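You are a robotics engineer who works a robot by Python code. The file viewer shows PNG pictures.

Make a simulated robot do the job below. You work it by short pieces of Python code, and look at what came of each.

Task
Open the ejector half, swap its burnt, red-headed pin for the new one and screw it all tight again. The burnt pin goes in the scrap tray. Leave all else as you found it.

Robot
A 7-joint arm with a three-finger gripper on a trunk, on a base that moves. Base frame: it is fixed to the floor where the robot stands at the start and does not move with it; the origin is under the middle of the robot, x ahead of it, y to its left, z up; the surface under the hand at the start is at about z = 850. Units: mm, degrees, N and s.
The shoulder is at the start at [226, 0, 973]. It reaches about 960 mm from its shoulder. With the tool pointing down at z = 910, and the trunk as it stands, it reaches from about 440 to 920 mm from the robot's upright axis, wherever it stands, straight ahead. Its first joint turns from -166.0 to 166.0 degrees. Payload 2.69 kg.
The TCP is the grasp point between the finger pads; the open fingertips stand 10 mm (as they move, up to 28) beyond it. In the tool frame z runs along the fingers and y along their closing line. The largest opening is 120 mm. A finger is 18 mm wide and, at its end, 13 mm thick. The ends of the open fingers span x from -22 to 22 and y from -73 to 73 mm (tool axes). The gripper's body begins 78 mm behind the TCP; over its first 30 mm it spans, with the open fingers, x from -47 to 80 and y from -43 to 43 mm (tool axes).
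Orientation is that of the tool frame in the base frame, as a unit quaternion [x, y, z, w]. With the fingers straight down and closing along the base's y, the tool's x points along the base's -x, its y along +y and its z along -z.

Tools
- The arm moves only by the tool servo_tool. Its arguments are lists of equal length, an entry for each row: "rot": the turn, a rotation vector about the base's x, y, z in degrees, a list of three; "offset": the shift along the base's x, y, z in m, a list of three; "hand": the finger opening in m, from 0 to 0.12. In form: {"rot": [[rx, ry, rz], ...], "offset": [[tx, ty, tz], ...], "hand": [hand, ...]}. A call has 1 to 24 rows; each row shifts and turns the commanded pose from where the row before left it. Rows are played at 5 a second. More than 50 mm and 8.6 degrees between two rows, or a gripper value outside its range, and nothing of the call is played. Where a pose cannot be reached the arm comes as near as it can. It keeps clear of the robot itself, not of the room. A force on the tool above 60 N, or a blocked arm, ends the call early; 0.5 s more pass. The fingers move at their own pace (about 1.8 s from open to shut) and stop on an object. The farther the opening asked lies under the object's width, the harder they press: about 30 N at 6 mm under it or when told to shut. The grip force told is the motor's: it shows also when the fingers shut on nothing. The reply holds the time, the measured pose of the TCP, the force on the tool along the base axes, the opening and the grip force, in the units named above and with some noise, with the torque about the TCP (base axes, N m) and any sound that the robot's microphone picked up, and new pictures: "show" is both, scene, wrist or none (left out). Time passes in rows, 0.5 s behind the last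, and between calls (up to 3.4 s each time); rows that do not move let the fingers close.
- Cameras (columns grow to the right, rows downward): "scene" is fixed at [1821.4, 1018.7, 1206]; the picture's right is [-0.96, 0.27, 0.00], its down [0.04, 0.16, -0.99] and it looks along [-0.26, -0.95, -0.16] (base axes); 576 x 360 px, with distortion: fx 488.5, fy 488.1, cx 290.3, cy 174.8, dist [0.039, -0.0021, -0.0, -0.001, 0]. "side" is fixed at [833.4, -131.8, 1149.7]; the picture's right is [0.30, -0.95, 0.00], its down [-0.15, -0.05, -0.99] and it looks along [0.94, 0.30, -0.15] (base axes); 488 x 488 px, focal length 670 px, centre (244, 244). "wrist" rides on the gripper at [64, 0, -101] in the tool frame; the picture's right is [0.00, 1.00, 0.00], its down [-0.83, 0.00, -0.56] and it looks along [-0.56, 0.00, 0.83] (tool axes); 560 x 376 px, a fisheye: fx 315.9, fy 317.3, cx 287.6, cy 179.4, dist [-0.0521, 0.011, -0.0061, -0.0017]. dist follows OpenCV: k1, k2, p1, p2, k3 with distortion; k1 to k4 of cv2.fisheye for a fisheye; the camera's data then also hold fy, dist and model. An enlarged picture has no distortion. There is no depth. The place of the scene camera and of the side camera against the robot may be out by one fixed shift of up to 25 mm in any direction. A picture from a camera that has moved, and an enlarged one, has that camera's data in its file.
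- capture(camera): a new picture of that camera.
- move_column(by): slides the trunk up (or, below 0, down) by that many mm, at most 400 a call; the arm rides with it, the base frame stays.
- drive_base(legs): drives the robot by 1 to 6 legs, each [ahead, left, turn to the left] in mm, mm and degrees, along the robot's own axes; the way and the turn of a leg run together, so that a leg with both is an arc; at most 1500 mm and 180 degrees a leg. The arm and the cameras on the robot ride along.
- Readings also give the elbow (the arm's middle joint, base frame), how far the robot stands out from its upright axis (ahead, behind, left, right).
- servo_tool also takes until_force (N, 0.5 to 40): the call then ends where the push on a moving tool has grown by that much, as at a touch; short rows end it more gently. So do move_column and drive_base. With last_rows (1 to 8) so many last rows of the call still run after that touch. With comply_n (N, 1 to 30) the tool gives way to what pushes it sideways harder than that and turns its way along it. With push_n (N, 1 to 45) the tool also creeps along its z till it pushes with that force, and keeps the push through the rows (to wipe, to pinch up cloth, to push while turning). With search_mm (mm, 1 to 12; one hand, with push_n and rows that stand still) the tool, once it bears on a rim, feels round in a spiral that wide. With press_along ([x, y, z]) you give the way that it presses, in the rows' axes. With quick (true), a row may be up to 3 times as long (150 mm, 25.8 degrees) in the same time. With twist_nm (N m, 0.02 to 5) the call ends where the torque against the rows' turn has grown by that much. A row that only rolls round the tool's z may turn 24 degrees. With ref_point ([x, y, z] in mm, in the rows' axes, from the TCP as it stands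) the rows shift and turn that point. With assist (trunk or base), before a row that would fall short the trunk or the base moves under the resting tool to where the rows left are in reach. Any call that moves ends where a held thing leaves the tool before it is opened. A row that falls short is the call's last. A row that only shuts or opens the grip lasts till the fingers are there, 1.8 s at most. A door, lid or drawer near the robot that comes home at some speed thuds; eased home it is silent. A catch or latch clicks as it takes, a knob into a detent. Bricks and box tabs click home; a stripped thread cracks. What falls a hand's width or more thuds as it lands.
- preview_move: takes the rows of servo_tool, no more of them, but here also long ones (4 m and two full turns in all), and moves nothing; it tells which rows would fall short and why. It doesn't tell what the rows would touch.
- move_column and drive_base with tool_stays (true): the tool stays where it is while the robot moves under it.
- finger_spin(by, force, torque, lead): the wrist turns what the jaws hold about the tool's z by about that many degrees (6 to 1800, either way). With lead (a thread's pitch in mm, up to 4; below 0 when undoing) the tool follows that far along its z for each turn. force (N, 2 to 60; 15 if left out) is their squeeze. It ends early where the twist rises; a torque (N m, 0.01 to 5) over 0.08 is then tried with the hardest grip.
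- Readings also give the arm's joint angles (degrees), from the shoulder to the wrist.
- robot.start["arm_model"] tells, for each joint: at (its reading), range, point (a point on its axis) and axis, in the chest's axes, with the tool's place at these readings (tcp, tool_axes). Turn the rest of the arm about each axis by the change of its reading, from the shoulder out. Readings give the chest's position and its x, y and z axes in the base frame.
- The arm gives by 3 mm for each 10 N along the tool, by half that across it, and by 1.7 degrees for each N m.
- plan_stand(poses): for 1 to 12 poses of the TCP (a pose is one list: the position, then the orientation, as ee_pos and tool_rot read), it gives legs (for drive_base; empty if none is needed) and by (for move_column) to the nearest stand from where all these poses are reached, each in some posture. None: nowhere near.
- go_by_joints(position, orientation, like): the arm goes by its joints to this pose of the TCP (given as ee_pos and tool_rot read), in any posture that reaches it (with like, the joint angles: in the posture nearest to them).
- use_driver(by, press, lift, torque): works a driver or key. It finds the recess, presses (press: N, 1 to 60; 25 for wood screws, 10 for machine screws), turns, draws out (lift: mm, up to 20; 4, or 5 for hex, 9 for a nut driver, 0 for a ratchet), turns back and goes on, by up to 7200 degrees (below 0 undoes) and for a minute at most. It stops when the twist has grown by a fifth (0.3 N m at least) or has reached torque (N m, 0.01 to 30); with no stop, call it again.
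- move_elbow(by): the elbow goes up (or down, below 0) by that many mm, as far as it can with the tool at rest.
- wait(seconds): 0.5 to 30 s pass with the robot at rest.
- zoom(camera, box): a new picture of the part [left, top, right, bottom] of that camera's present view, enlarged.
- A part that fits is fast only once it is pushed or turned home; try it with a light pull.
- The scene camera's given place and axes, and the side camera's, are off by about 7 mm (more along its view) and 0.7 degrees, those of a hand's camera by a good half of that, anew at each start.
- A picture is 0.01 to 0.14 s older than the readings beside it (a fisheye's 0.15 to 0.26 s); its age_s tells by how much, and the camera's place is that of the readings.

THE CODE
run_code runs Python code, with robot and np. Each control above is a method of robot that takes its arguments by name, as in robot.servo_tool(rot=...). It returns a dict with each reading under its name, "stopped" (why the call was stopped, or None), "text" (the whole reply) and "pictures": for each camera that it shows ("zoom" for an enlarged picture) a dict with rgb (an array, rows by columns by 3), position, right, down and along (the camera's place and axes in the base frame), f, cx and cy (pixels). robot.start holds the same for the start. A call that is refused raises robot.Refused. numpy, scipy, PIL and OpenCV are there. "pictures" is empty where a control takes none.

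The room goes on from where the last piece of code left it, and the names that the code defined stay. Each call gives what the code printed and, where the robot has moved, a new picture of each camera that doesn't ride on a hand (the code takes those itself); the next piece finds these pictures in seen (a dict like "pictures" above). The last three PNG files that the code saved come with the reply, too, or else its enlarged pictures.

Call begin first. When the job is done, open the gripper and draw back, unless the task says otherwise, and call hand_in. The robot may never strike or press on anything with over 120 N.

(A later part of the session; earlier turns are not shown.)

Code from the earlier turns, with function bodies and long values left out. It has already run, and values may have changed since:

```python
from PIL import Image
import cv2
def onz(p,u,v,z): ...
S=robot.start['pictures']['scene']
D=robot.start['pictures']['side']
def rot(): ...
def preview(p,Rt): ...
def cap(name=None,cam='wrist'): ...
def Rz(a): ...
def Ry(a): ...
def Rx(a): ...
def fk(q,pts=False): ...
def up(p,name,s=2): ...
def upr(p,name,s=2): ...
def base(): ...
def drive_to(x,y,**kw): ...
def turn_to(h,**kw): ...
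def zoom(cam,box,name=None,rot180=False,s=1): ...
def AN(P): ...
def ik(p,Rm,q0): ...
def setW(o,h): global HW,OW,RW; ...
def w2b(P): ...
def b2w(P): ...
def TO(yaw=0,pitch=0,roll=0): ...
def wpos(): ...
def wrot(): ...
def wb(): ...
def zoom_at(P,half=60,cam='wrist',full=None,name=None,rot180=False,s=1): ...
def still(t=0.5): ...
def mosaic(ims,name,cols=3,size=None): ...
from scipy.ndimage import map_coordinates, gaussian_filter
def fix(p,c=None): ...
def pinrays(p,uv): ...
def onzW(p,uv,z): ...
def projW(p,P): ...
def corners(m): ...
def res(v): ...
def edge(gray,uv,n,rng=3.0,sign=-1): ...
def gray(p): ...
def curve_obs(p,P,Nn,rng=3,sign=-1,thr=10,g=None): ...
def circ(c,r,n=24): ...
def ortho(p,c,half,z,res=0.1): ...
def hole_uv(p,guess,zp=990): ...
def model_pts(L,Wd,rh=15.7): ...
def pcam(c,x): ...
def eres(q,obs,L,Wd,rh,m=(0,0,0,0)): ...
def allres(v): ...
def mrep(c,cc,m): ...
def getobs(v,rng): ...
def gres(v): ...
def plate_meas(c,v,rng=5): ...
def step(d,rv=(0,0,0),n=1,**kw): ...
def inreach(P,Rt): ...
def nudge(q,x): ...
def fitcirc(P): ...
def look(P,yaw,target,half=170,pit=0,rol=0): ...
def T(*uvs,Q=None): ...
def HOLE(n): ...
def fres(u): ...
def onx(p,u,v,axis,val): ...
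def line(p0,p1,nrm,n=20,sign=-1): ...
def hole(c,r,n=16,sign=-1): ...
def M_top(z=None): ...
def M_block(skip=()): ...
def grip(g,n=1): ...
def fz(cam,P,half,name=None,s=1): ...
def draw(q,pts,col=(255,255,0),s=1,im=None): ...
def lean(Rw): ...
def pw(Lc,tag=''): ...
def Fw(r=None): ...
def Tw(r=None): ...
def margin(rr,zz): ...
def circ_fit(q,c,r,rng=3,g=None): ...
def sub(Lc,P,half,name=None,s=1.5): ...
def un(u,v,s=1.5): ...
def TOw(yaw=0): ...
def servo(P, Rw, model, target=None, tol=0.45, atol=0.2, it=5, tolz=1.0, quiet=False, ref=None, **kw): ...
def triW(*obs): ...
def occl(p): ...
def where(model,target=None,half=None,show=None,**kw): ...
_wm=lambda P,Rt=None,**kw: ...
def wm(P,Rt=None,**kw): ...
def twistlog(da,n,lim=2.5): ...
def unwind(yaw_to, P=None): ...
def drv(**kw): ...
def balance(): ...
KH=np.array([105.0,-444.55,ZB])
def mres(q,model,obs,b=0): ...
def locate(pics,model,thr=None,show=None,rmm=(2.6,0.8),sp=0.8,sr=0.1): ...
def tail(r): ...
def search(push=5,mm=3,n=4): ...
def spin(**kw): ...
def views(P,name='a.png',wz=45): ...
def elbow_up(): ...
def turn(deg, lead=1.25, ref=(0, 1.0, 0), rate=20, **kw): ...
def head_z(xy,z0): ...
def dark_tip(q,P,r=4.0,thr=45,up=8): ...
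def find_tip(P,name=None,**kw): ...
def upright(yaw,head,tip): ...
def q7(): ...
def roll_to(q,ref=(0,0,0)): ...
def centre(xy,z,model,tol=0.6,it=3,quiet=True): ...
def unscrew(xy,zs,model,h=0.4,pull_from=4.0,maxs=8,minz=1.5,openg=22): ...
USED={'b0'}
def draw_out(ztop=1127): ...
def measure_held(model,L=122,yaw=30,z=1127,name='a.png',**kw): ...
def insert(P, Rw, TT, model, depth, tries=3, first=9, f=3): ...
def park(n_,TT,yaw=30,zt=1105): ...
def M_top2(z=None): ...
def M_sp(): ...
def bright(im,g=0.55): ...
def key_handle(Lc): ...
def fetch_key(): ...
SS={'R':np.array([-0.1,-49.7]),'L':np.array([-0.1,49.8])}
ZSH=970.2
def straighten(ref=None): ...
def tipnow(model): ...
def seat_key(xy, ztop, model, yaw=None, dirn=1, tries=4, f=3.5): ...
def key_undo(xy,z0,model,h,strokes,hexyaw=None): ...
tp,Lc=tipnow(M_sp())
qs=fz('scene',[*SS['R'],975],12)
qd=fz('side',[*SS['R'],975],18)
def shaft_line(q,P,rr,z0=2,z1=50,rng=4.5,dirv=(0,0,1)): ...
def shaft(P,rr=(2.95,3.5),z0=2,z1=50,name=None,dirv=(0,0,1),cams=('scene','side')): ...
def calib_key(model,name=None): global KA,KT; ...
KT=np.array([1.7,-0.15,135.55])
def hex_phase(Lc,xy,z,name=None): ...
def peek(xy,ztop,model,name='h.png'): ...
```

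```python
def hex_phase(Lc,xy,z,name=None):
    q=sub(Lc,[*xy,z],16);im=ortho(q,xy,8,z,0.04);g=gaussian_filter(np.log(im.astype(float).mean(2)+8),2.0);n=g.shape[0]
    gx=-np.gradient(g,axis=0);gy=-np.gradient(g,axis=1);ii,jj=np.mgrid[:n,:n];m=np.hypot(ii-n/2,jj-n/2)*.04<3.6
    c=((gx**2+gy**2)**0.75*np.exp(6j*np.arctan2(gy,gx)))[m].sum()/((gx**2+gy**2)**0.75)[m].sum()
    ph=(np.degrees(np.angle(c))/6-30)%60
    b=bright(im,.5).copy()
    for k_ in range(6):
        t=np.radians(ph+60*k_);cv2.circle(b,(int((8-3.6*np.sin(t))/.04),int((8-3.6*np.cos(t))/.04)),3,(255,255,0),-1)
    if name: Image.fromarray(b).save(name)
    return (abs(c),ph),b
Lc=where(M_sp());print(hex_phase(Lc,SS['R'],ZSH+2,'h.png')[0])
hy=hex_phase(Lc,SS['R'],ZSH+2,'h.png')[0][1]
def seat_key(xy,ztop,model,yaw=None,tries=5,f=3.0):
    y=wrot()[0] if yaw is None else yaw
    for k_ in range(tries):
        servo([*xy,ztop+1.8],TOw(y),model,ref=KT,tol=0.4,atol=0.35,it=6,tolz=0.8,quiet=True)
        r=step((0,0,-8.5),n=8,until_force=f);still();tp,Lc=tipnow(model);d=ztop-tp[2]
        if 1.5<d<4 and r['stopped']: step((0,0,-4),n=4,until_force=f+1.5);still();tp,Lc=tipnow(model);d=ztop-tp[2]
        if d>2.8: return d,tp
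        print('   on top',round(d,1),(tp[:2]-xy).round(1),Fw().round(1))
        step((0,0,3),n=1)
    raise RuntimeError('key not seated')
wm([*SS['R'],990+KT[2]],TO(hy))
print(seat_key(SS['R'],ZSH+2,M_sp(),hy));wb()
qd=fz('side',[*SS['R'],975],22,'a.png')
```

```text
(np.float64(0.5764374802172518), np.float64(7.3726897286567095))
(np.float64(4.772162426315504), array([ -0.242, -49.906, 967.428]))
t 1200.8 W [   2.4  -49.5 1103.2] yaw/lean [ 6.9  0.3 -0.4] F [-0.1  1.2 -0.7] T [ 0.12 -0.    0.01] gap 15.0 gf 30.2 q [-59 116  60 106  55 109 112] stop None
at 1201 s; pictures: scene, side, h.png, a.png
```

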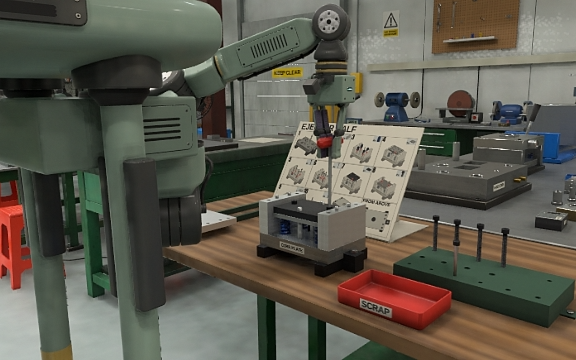

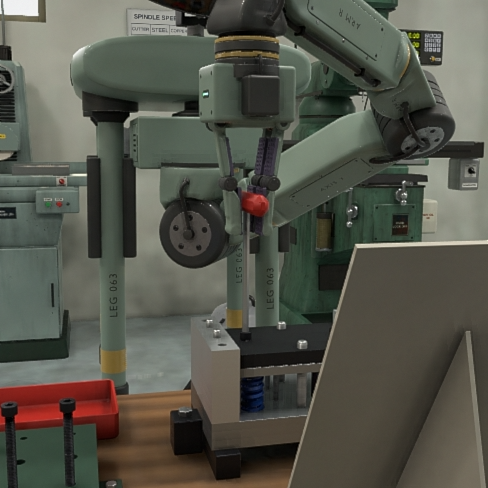

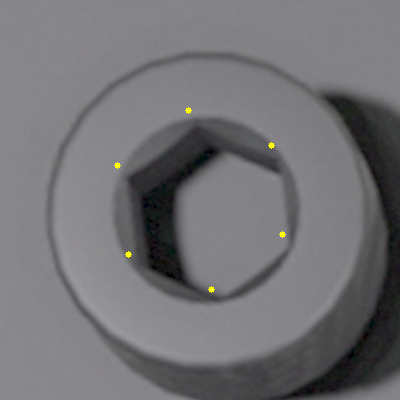

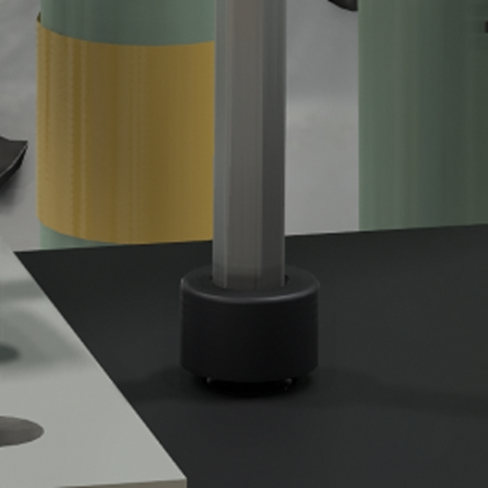

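```python
def kt_seated(xy,model,w=0.7):
    global KT
    tp,Lc=tipnow(model);k2=Lc['R'].inv().apply(np.array([*xy,tp[2]])-Lc['tcp'])
    if Lc['n']>35: KT=KT+w*(k2-KT)*[1,1,0]
    return tp
def back_to(hexyaw,qs):
    # roll (lifted) so that joint 7 is near qs and the hexagon matches
    cur=wrot()[0];y=cur+q7()-qs;c=[hexyaw+60*k_ for k_ in range(-14,15)]
    c=[a for a in c if abs(q7()-(a-cur))<163];y2=min(c,key=lambda a:abs(a-y))
    if abs(y2-cur)>1: r=turn(y2-cur,lead=0,ref=KT,rate=22);assert not r['stopped']
    still();return y2
def key_strokes(xy,z0,model,h,strokes,seated=True,hexyaw=None,fixedcal=False):
    for i in range(strokes):
        if not seated:
            y=back_to(hexyaw,150);elbow_up()
            if fixedcal: calib_key(model)
            d,tp=seat_key(xy,z0+h,model,y)
        a=q7()+158;r=turn(a,ref=KT,twist_nm=0.3);T=Tw()[2];F=Fw()
        turn(-4,lead=0,ref=KT);still();hexyaw=wrot()[0]
        r2=step((0,0,-3),n=3,until_force=3);still();tp2=kt_seated(xy,model);h=tp2[2]+4.8-z0
        print(i,'turned',round(a),r['stopped'],'F',F.round(1),'T',round(T,2),'h',round(h,2),bool(r2['stopped']),'KT',KT.round(1))
        r=step((0,0,9),n=4,until_force=8);still();seated=False
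        if r['stopped']: print('lift stopped');wb();break
    return h,hexyaw
h,hy=key_strokes(SS['R'],ZSH,M_sp(),2.0,3,fixedcal=True)
qd=fz('side',[*SS['R'],975],22,'a.png')
```

```text
0 turned 270 None F [ 1.3 -0.3 -2.5] T -0.02 h 2.57 True KT [  1.8   0.2 135.6]
KT [  1.7   -0.05 135.55] axis [0.012 0.    1.   ] [3.0, 2.95] fit 82 82 yaw -26.0
1 turned 304 None F [ 0.4  2.7 -1.4] T -0.02 h 3.57 False KT [  2.3  -0.3 135.5]
KT [  2.3   -0.72 135.55] axis [ 0.014 -0.006  1.   ] [3.0, 2.95] fit 82 82 yaw -27.0
2 turned 305 None F [-0.  -0.8  0.6] T 0.02 h 4.43 False KT [  2.4  -0.3 135.5]
at 1247 s; pictures: scene, side, a.png
```

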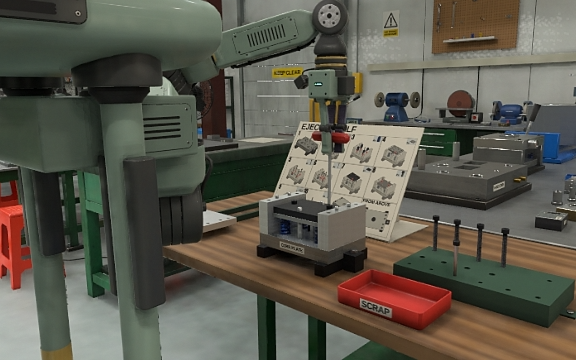

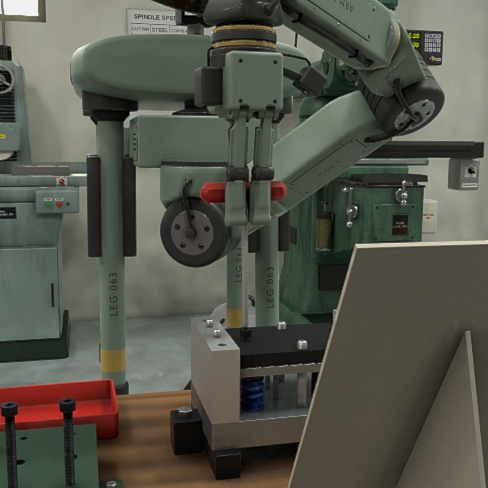

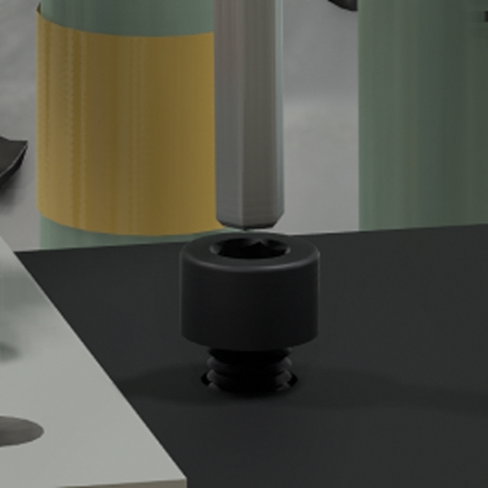

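```python
print(onx(qd,250,247,0,0)-[0,0,ZSH]);ims=[qd['rgb']];h=4.7
for i in range(3):
    h,hy=key_strokes(SS['R'],ZSH,M_sp(),min(max(h,4.7+0.5*i),6),1,seated=False,hexyaw=hy,fixedcal=True)
    qd=fz('side',[*SS['R'],975],22);ims.append(qd['rgb'])
mosaic([bright(i,.7) for i in ims],'a.png',4)
```

```text
[  0.    -49.683   5.022]
KT [  2.23  -0.57 135.55] axis [ 0.018 -0.004  1.   ] [3.0, 2.95] fit 83 83 yaw -25.0
0 turned 304 None F [-1.9 -0.2 -1.4] T -0.03 h 4.83 True KT [  2.5  -1.1 135.5]
KT [  2.44  -1.17 135.55] axis [ 0.017 -0.008  1.   ] [3.0, 2.95] fit 80 82 yaw -25.0
0 turned 305 None F [ 0.6 -0.6 -1.1] T -0.02 h 4.58 True KT [  2.7  -0.8 135.5]
KT [  2.99  -0.79 135.55] axis [ 0.021 -0.003  1.   ] [3.0, 2.95] fit 83 83 yaw -24.0
0 turned 303 None F [0.1 0.9 0.7] T 0.02 h 4.67 True KT [  3.1  -0.6 135.5]
at 1312 s; pictures: scene, side, a.png
```

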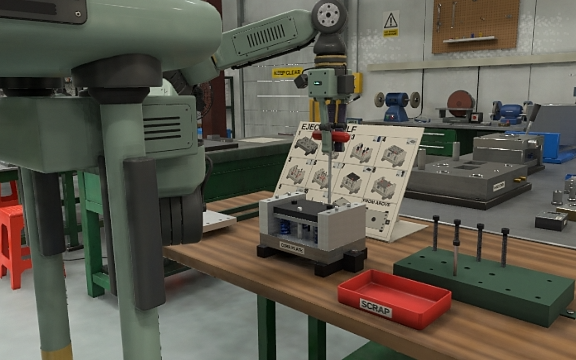

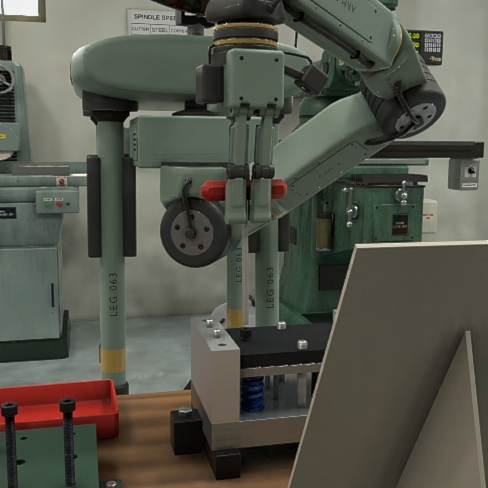

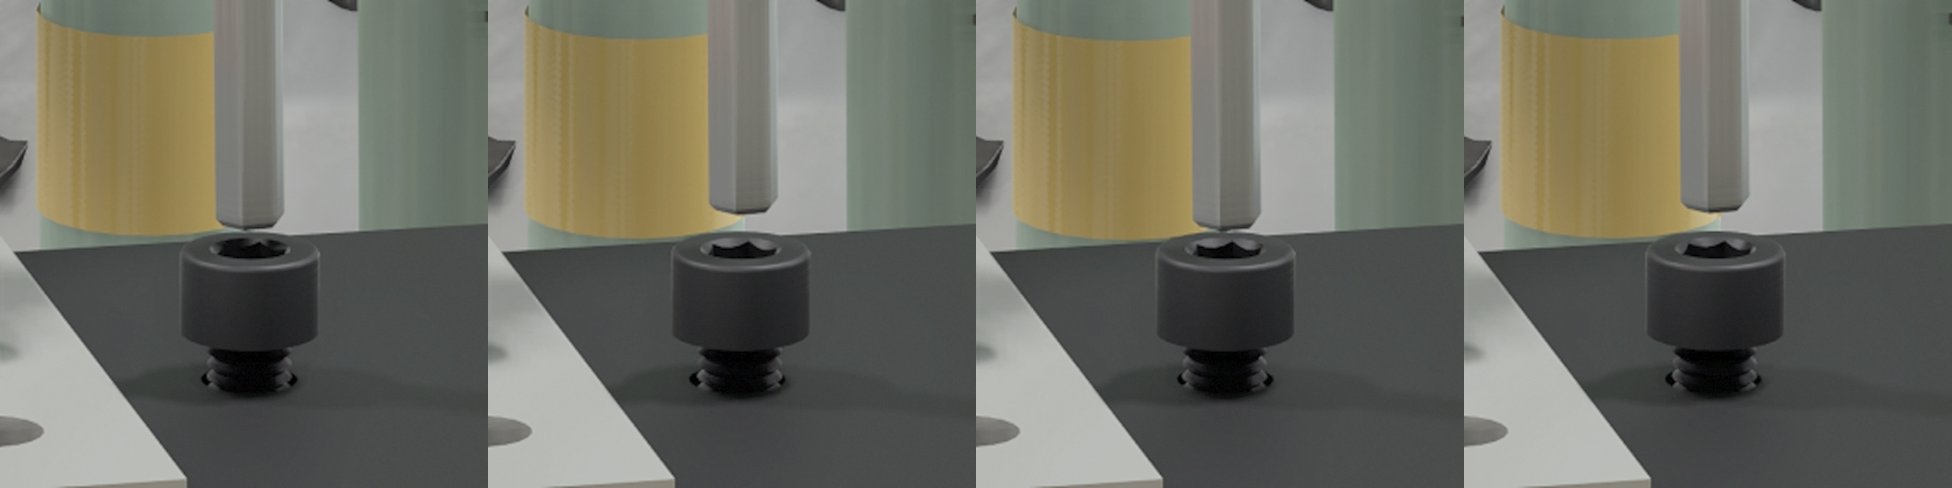

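```python
step((0,0,12),n=2);back_to(0,130);calib_key(M_sp())
hy=peek(SS['L'],ZSH,M_sp())
y=back_to(hy,150);wm([*SS['L'],990+KT[2]],TO(y));elbow_up()
print(seat_key(SS['L'],ZSH,M_sp(),y));wb()
o=twistlog(4,10,lim=0.5)
h,hy=key_strokes(SS['L'],ZSH,M_sp(),0,6)
qs=fz('scene',[0,0,972],16,'a.png',s=2)
```

```text
KT [  2.53  -0.53 135.55] axis [ 0.02  -0.005  1.   ] [3.35, 3.2] fit 127 132 yaw 0.0
hex [ 0.56 59.61] fit 97
(np.float64(4.595745917140221), array([ -0.154,  49.638, 965.604]))
t 1328.1 W [   2.6   50.5 1101.3] yaw/lean [-0.8  0.1 -0.1] F [ 0.7 -0.1 -0.3] T [0.04 0.   0.03] gap 15.0 gf 30.3 q [-73 116  61 105  56 108 136] stop None
(3.3, -0.01, -0.7, 15.0) (7.5, -0.11, -0.5, 15.0) (10.9, -0.14, 2.0, 15.0) (15.1, -0.13, 1.0, 15.0) (19.2, -0.1, 0.3, 15.0) (23.1, -0.12, 0.8, 15.0) (27.1, -0.05, -0.5, 15.0) (31.4, -0.12, 1.0, 15.0) (35.6, -0.05, 0.2, 15.0) (39.4, -0.04, 0.2, 15.0)
0 turned 255 None F [-2.8  2.   0.3] T 0.03 h 1.43 True KT [  2.7  -1.1 135.5]
1 turned 303 None F [-0.4 -0.5  3.1] T -0.04 h 2.14 True KT [  3.2  -0.7 135.5]
2 turned 303 None F [-0.6  0.2 -1.7] T 0.01 h 3.25 True KT [  3.4  -0.5 135.5]
3 turned 304 None F [ 0.8 -1.1  0.2] T -0.02 h 4.46 True KT [  3.7  -0.  135.5]
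4 turned 304 None F [ 1.  -0.3 -0.2] T 0.01 h 5.12 True KT [  3.8   0.6 135.5]
5 turned 304 None F [ 0.3  0.5 -0.6] T 0.02 h 5.3 True KT [  4.3   1.1 135.5]
at 1448 s; pictures: scene, side, h.png, a.png
```

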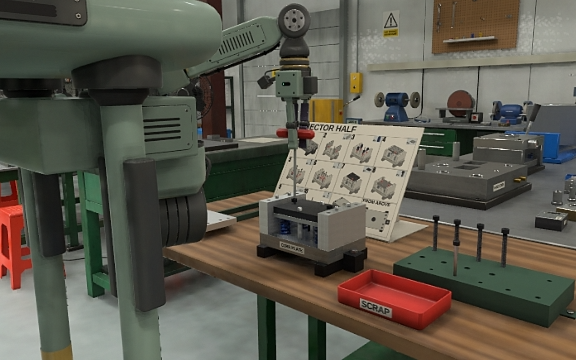

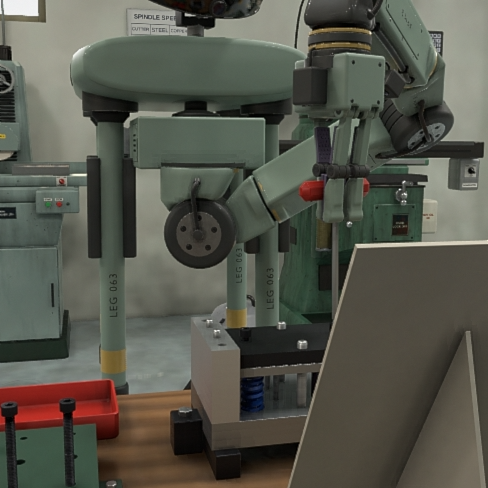

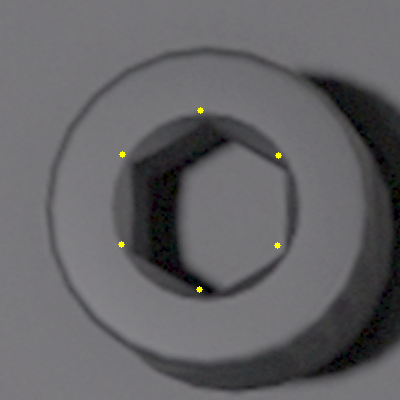

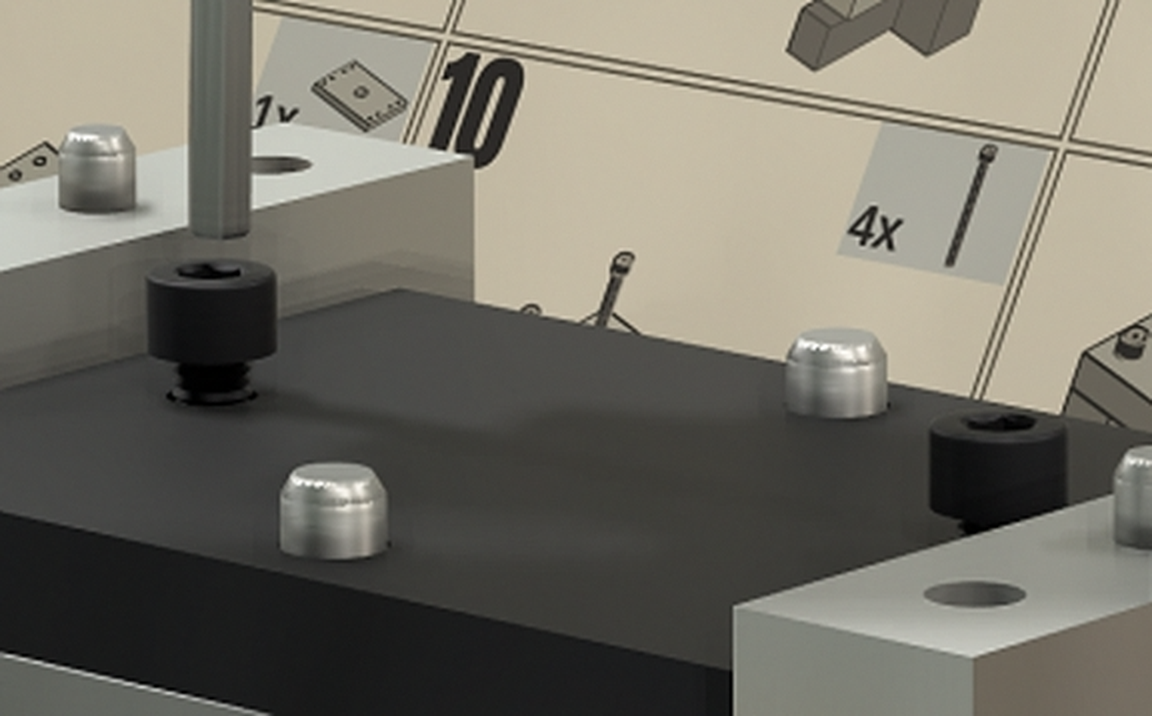

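```python
def return_key(model,ztip=995):
    global KT
    step((0,0,max(2,ztip+KT[2]-wpos()[2])),n=2);still();back_to(0,120);unwind(0)
    wm([-20,-60,ztip+KT[2]],TO(0));calib_key(model);calib_key(model,'k.png')
    wm([20,-200,1135],TO(0));wm([60,-400,1110],TO(0));wm([105,-444.5,1100],TO(0));wm([105,-444.5,1035],TO(0))
    Rw=upright(0,KT-100*KA,KT)
    e=insert(KH,Rw,KT,M_block(USED),30,tries=5)
    assert e[2]<-27.5,e
    Lc=where(M_block(USED));print('handle at',(Lc['tcp']+Lc['R'].apply(KT-138*KA)).round(1))
    grip(40);step((0,0,60),n=4);still()
return_key(M_sp())
qs=fz('scene',KH+[0,-0,55],45,'a.png',s=1.5)
```

```text
KT [  4.01   1.13 135.55] axis [0.034 0.004 0.999] [3.35, 3.3] fit 111 111 yaw -0.0
KT [  4.01   1.13 135.55] axis [0.034 0.004 0.999] [3.3, 3.3] fit 111 111 yaw -0.0
try 0 tip-P [ 0.4  1.6 -7.2] stopped False F [-0.5  0.1 -0.1]
end tip-P [ -0.1  -0.  -28.8] stopped True F [-0.4  0.5 -0.3] gap 15.0
handle at [ 104.9 -445.   994.1]
at 1473 s; pictures: scene, side, k.png, a.png
```

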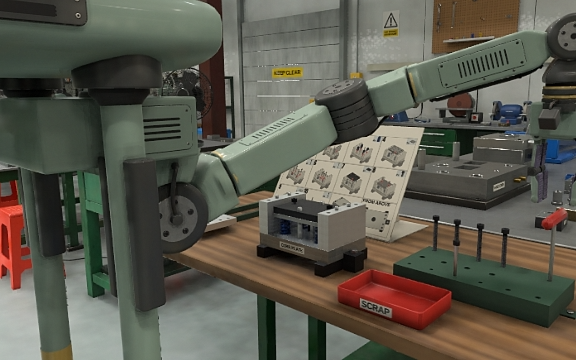

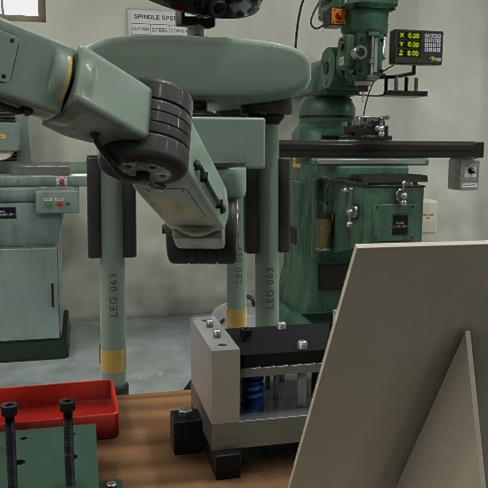

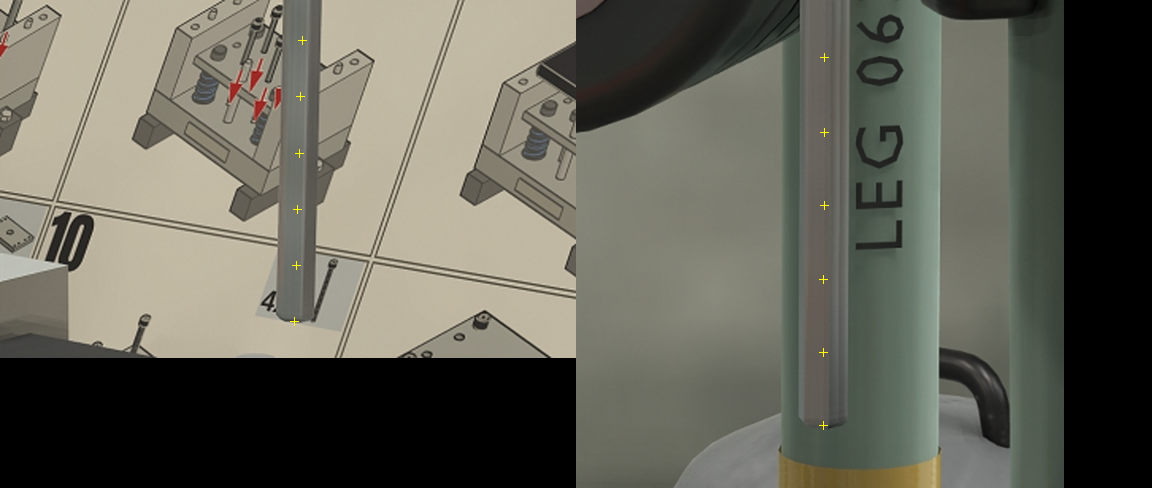

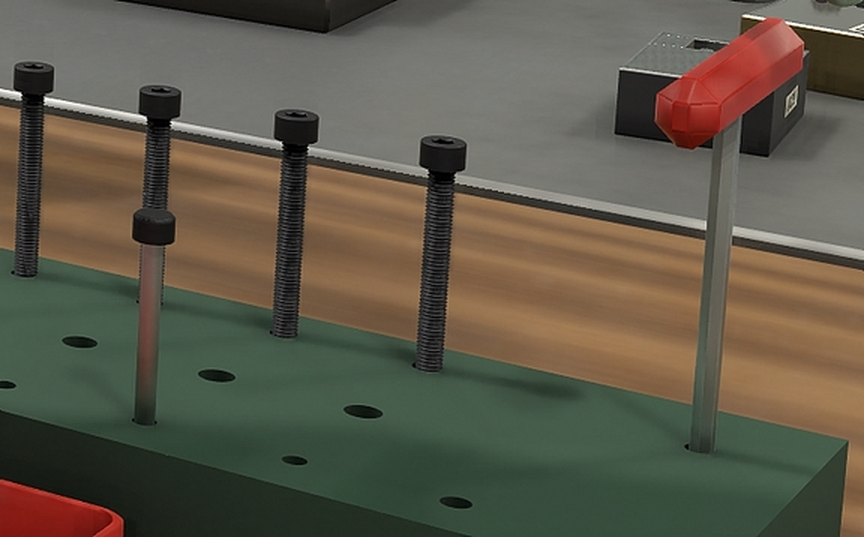

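```python
wm([50,-300,1070],TO(45));wm([0,0,1030],TO(90),hand=0.095)
Lc=servo([0,0,1010],TOw(90),M_sp(),tol=0.8,it=3);ims=[]
for g in (95,105):
    grip(g);still();q=fz('scene',[-50,0,990],14);q2=fz('side',[50,0,990],22)
    ims+=[draw(q,[Lc['tcp']+[-g/2,yy,-t] for t in(15,20,25,30) for yy in(-22,)]),draw(q2,[Lc['tcp']+[g/2+6.5,yy,-t] for t in(15,20,25,30) for yy in(-9,9)])]
mosaic(ims,'a.png',2)
```

```text
servo it3 err [-0.43  0.81  0.01] true [   0.43   -0.81 1009.99] [90.13  0.13 -0.07] read [   0.3    0.1 1010.8] fit 74 74 0.1
at 1483 s; pictures: scene, side, a.png
```

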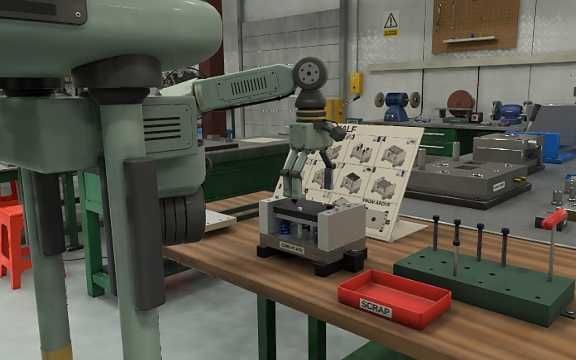

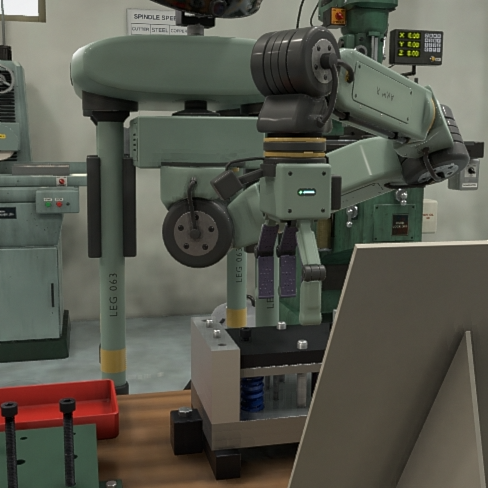

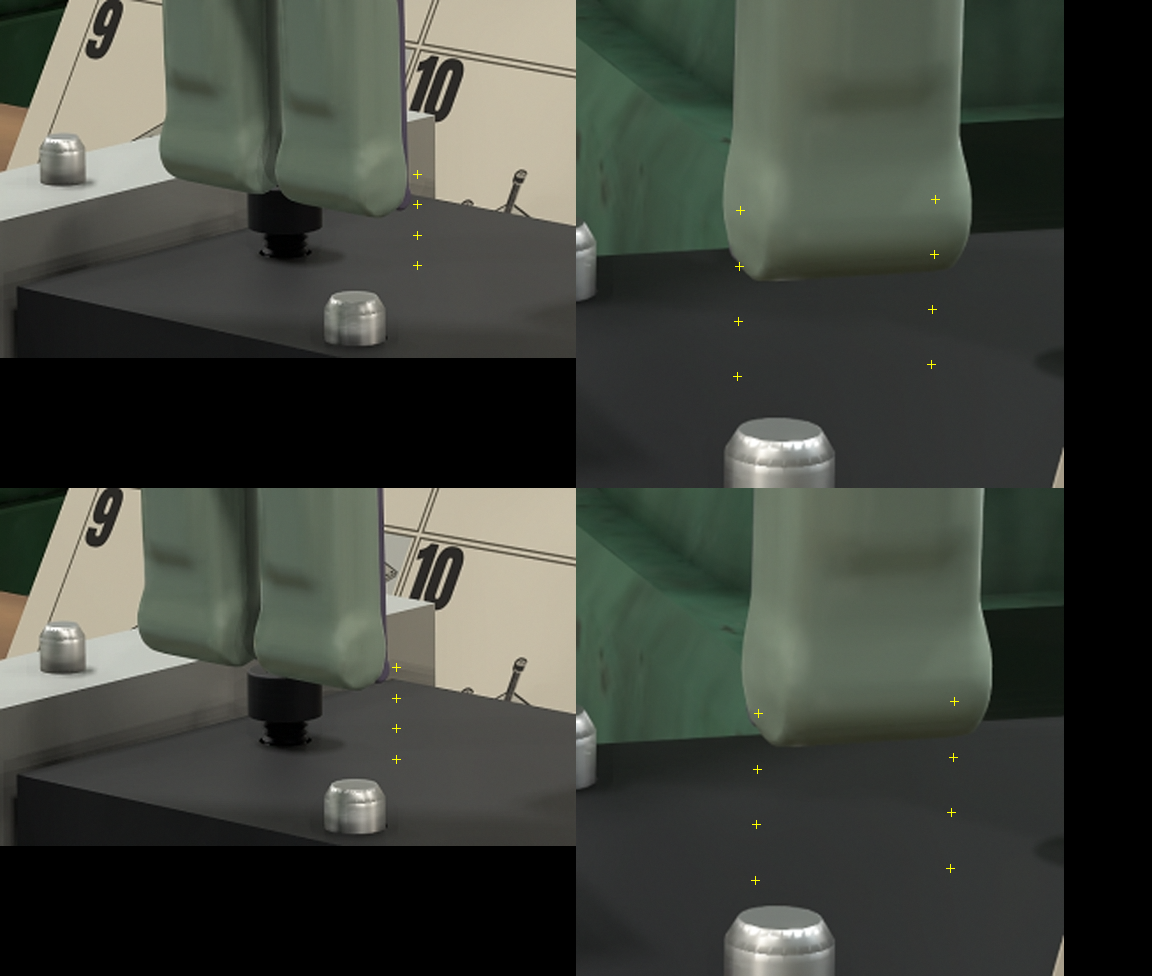

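```python
grip(108)
r=step((-0.4,0.8,-36),n=9,until_force=4);print(r['stopped'])
Lc=servo([0,0,971.8],TOw(90),M_sp(),tol=0.5,atol=0.2,it=6,tolz=0.5)
grip(0);still();wb();LgB=where(M_sp());pw(LgB,'gripped')
q=fz('scene',[-48,0,955],14);q2=fz('side',[48,0,955],24)
mosaic([bright(q['rgb'],.7),bright(q2['rgb'],.7)],'a.png',2)
```

```text
None
servo it6 err [-0.12 -0.76  0.54] true [  0.12   0.76 971.26] [90.03 -0.01 -0.16] read [  0.3   1.6 971.1] fit 72 72 0.11
t 1493.7 W [  0.1   1.5 971.2] yaw/lean [90.1  0.  -0.3] F [-4.1  0.2  1.2] T [0.13 0.06 0.01] gap 96.0 gf 29.7 q [-69 107  71 121  66  97  34] stop None
gripped true [ -0.06   0.69 971.36] [90.01  0.12 -0.18] read [  0.1   1.5 971.2] fit 71 72 0.13
at 1494 s; pictures: scene, side, a.png
```

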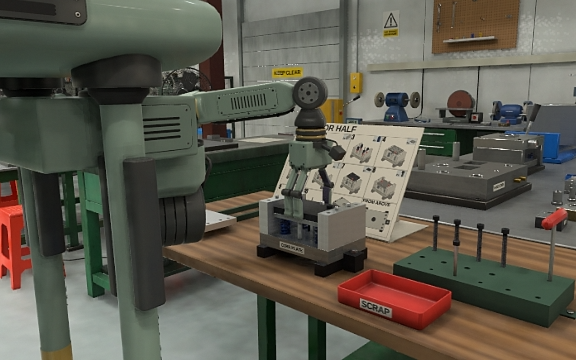

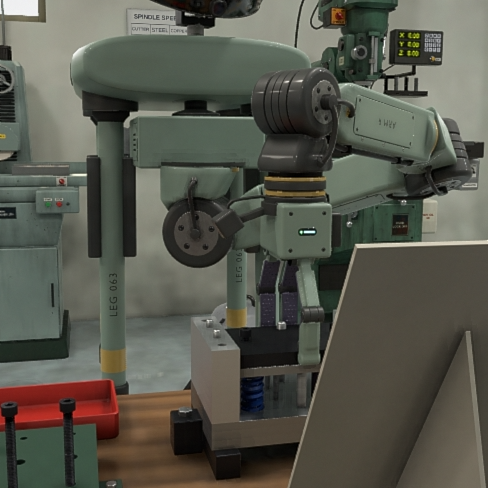

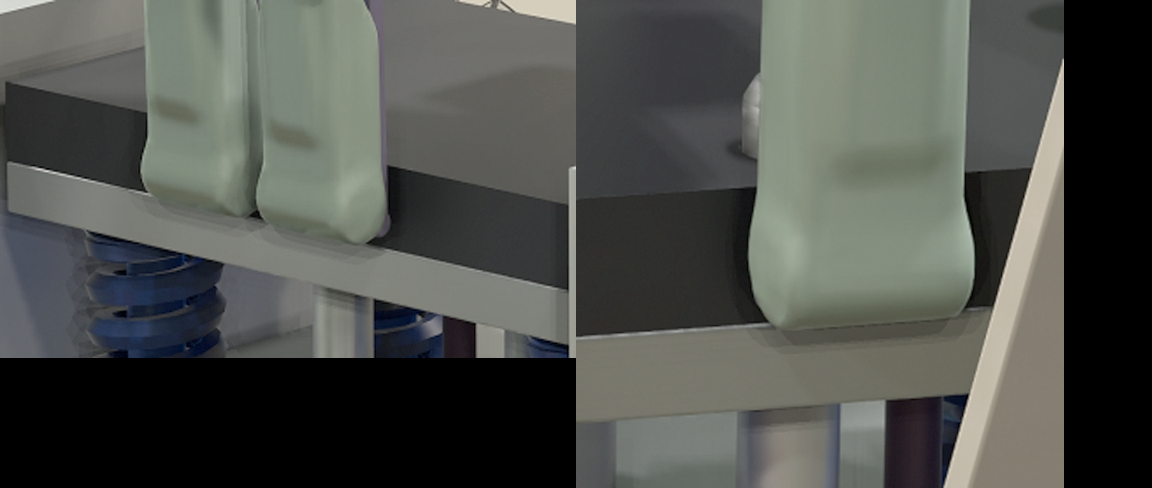

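```python
r=step((-0.5,0,3),n=3,until_force=18);still();wb()
r=step((0,0,4),n=4,until_force=12);still();wb()
r=step((0,0,4),n=4,until_force=10);still();wb()
q=fz('scene',[-20,0,955],24,'a.png',s=1.5);q2=fz('side',[48,-20,955],45,'b.png',s=1.5)
```

```text
t 1495.1 W [ -0.1   1.3 971.2] yaw/lean [90.1  0.  -0.3] F [ -0.    1.9 -11.5] T [-0.06 -0.08 -0.01] gap 96.0 gf 29.8 q [-69 107  71 121  66  97  34] stop None
t 1496.9 W [ -0.8   0.2 975.5] yaw/lean [90.1  0.2 -0.1] F [  0.3   1.1 -12.5] T [0.03 0.02 0.01] gap 96.0 gf 29.9 q [-69 107  70 120  65  98  34] stop None
t 1498.7 W [  0.4   2.6 978.5] yaw/lean [90.1  0.2 -0.1] F [ -3.7   0.  -12.2] T [ 0.01  0.03 -0.01] gap 96.0 gf 29.7 q [-69 107  70 120  65  98  34] stop None
at 1499 s; pictures: scene, side, a.png, b.png
```

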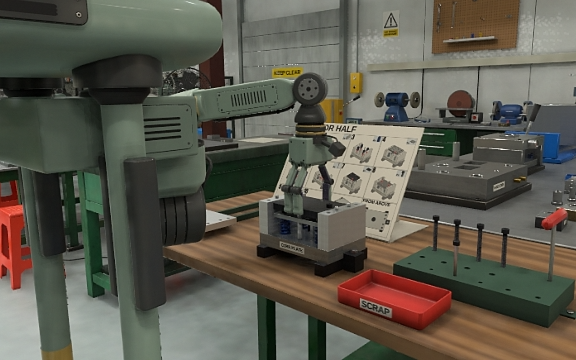

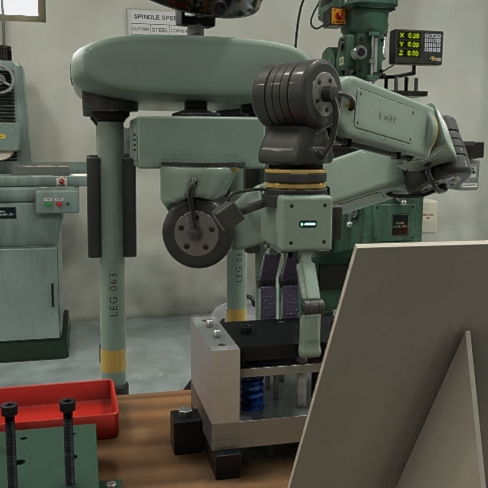

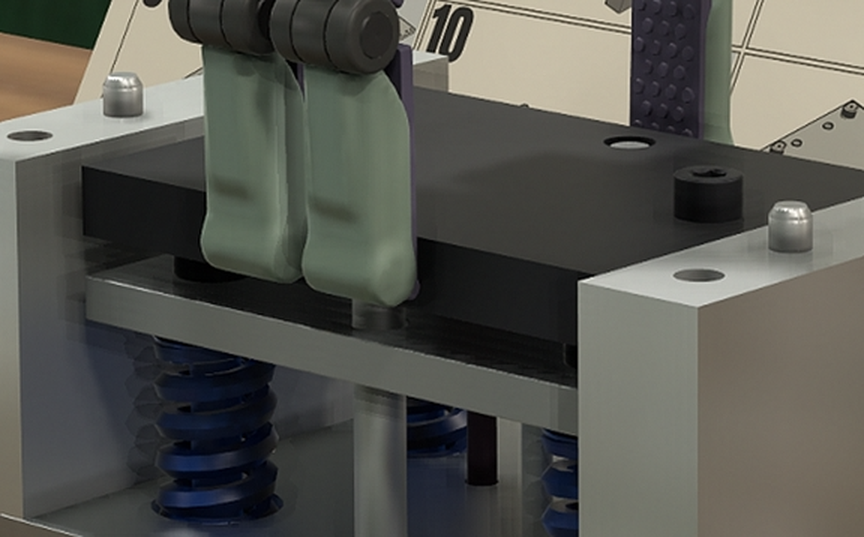

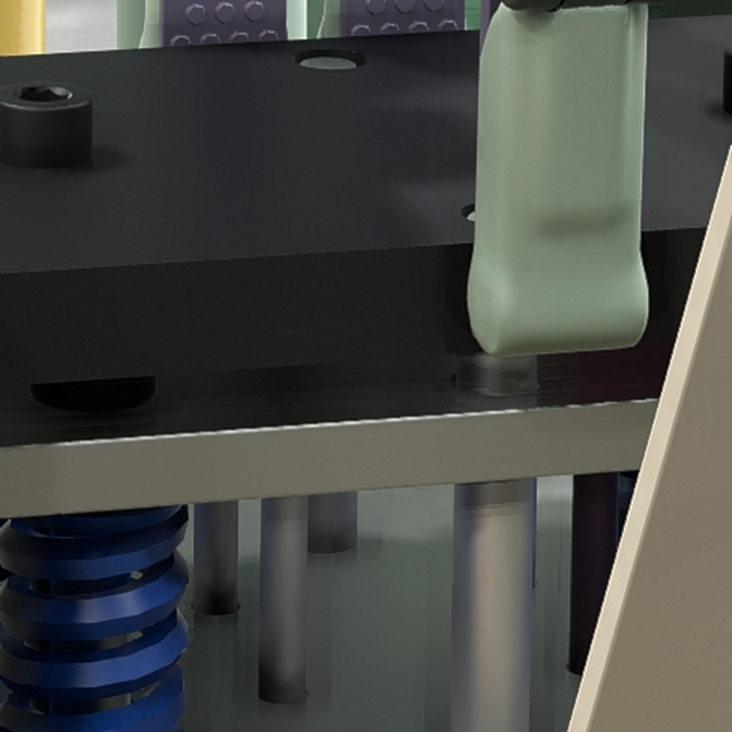

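```python
r=step((-0.5,-0.3,18),n=9,until_force=9);print(r['stopped']);still();wb()
r=step((0,0,42),n=10,until_force=8);print(r['stopped']);still();wb()
q=fz('scene',[0,0,990],32,'a.png',s=2)
```

```text
None
t 1501.9 W [   1.2    1.8 1000.6] yaw/lean [89.9  0.2 -0.1] F [  0.2  -0.  -13.2] T [0.01 0.01 0.01] gap 96.0 gf 29.8 q [-68 109  68 118  63 100  34] stop None
None
t 1505.5 W [   1.     1.7 1042.8] yaw/lean [90.1  0.2 -0.1] F [ -0.3  -0.3 -13.2] T [-0.01  0.03  0.  ] gap 96.0 gf 29.8 q [-68 112  64 114  58 103  36] stop None
at 1506 s; pictures: scene, side, a.png
```

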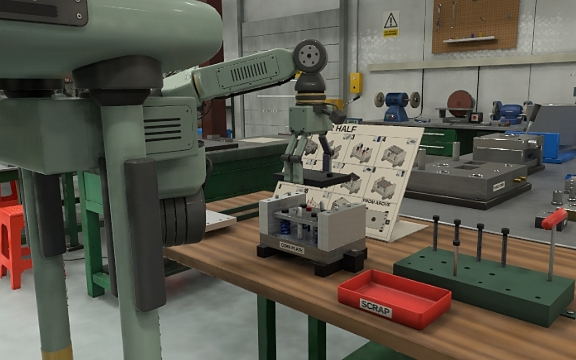

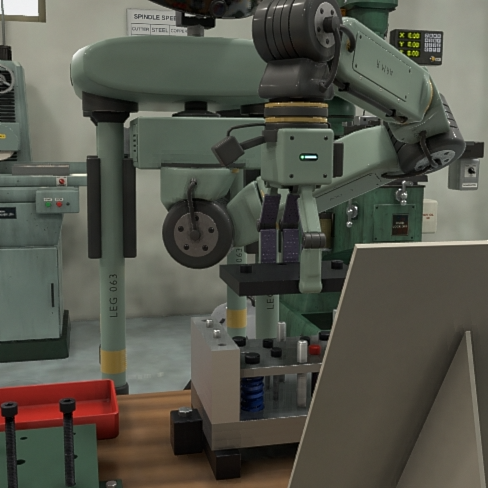

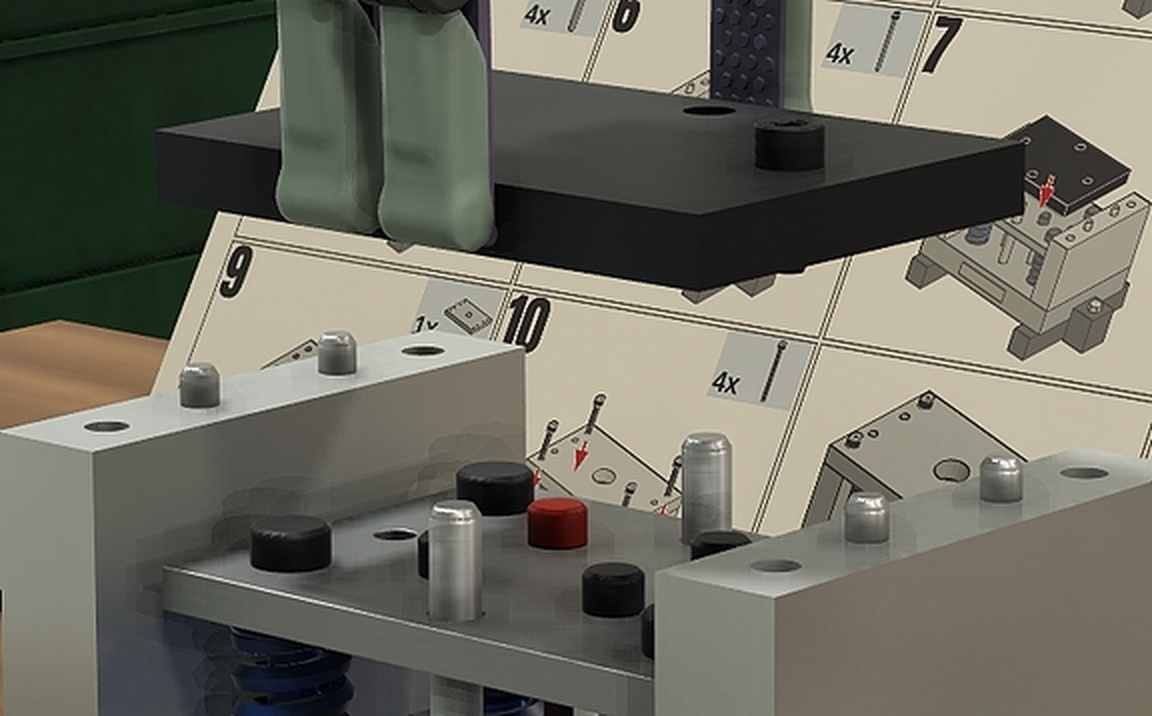

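```python
wm([0,200,1040],TO(90),step=15);wm([80,388.7,1000],TO(90),step=15);wm([115,388.7,930],TO(90),step=12);wm([115,388.7,905],TO(90),step=8);wb()
f=cap();up(f,'a.png')
qs=fz('scene',[80,388,880],25,'b.png',s=1.5)
```

```text
t 1517.6 W [114.3 390.1 903.1] yaw/lean [89.9  0.1  0.5] F [  0.    0.8 -13.1] T [0.02 0.03 0.01] gap 96.0 gf 30.0 q [-72  98  85  61  85  98  99] stop None
at 1518 s; pictures: scene, side, a.png, b.png
```

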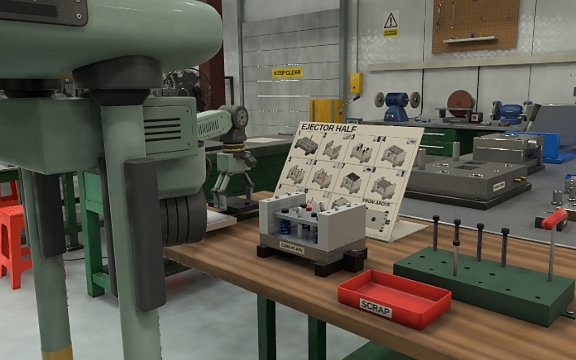

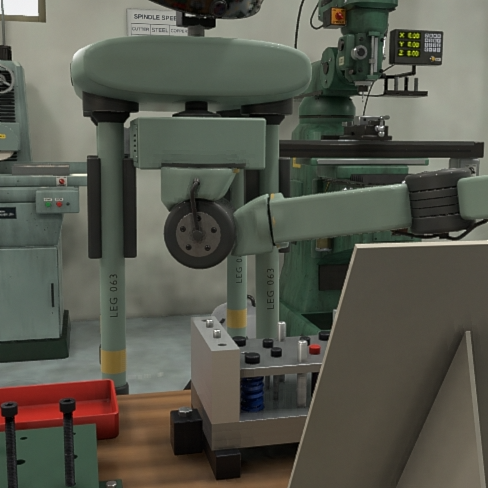

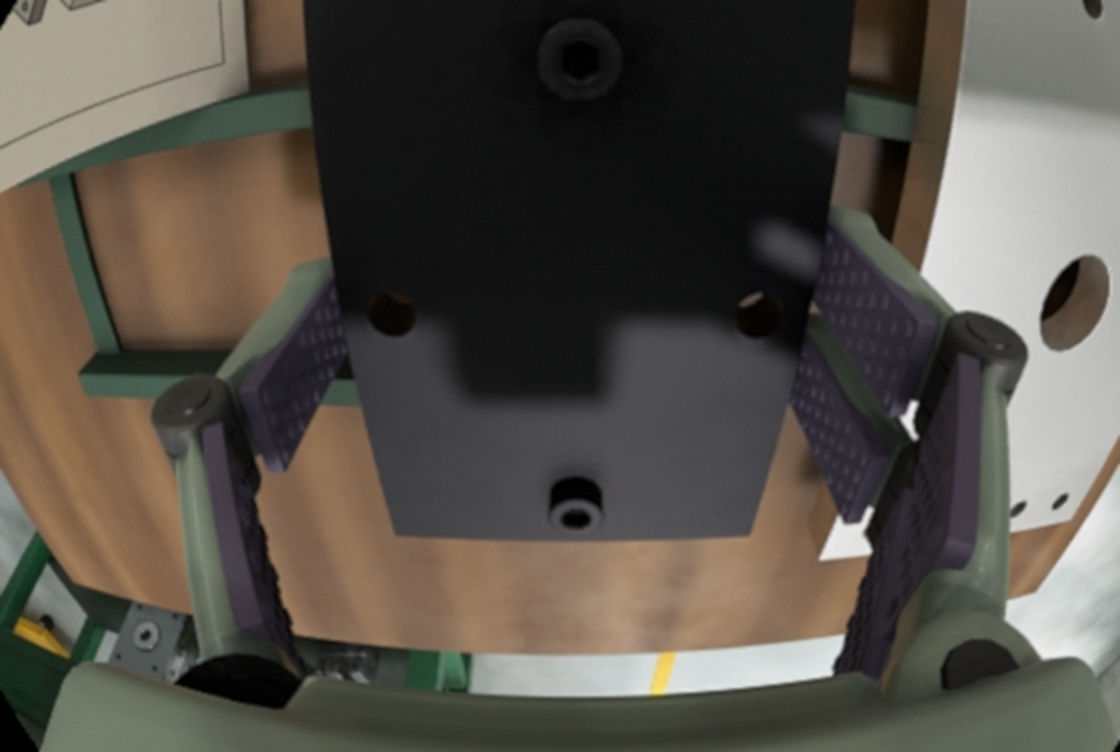

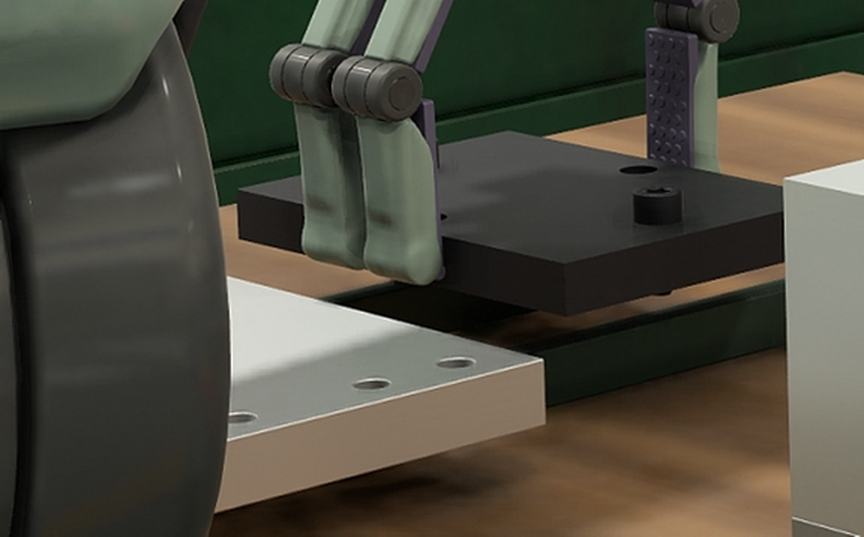

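```python
fq=fix(f)
for uv in [(300,103),(300,128),(880,107),(880,134),(150,375),(150,396)]: print(b2w(onz(fq,uv[0]/2,uv[1]/2,865)).round(1))
print('screws',b2w(onz(fq,580/2,60/2,903.1-9.3+8)).round(1),b2w(onz(fq,576/2,514/2,903.1-9.3+8)).round(1))
```

```text
[177.4 348.3 865. ]
[178.1 354.4 865. ]
[ 43.  346.8 865. ]
[ 42.  353.5 865. ]
[249.6 424.5 865. ]
[253.4 433.  865. ]
screws [114.2 338.5 901.8] [113.7 436.1 901.8]
at 1518 s; pictures: none, as the robot has not moved
```

```python
r=step((0.5,1.5,-8),(0.4,0,0),n=4,until_force=5);print(r['stopped']);still();wb()
r=step((0,0,-14),n=14,until_force=7);print(r['stopped']);still();wb()
for i in range(5):
    if Fw()[2]>-3: break
    step((0,0,-1.2),n=1);still();wb()
BLKPARK=wpos().copy()
grip(106);still();wb()
r=step((0,0,45),n=9,until_force=4);print(r['stopped']);still();wb()
wm([100,330,990],TO(90));f=cap();up(f,'a.png')
```

```text
None
t 1519.3 W [117.5 390.8 894.5] yaw/lean [89.9 -0.2  0. ] F [  0.1  -0.6 -12.8] T [ 0.01  0.03 -0.01] gap 96.0 gf 29.3 q [-72  98  85  62  85  98  99] stop None
stopped in row 13: the force on the tool changed by as much as was asked; the commanded pose now lies on the row's line, as far along as the tool got
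t 1522.9 W [117.1 390.7 887.4] yaw/lean [89.9  0.2 -0.1] F [-0.7  0.1 -9.8] T [-0.11 -0.13 -0.02] gap 96.0 gf 29.6 q [-72  97  86  62  86  97  99] stop None
t 1523.8 W [115.2 391.1 887.9] yaw/lean [89.9  0.3 -0.2] F [-0.4  1.5 -6.7] T [-0.18 -0.26  0.04] gap 96.0 gf 30.1 q [-72  97  86  62  86  97  99] stop None
t 1524.6 W [115.6 391.7 888.4] yaw/lean [89.9  0.3 -0.2] F [-3.1 -0.5 -4.3] T [ 0.04 -0.3  -0.03] gap 96.0 gf 29.7 q [-72  97  86  62  86  97  99] stop None
t 1525.5 W [116.  391.4 888. ] yaw/lean [89.9  0.3 -0.2] F [-1.8  1.3 -0.7] T [-0.14 -0.46  0.01] gap 96.0 gf 30.2 q [-72  97  86  62  86  97  99] stop None
t 1528.1 W [116.5 391.6 888. ] yaw/lean [89.9  0.3 -0.2] F [ 0.2  0.3 -0.2] T [ 0.01  0.   -0.02] gap 105.9 gf 0.1 q [-72  97  86  62  86  97  99] stop None
None
t 1530.8 W [114.7 390.7 929.4] yaw/lean [89.9  0.3 -0.2] F [-0.4  0.   0.1] T [ 0.01 -0.03 -0.05] gap 105.9 gf 0.1 q [-71 100  84  60  84 100 100] stop None
at 1532 s; pictures: scene, side, a.png
```

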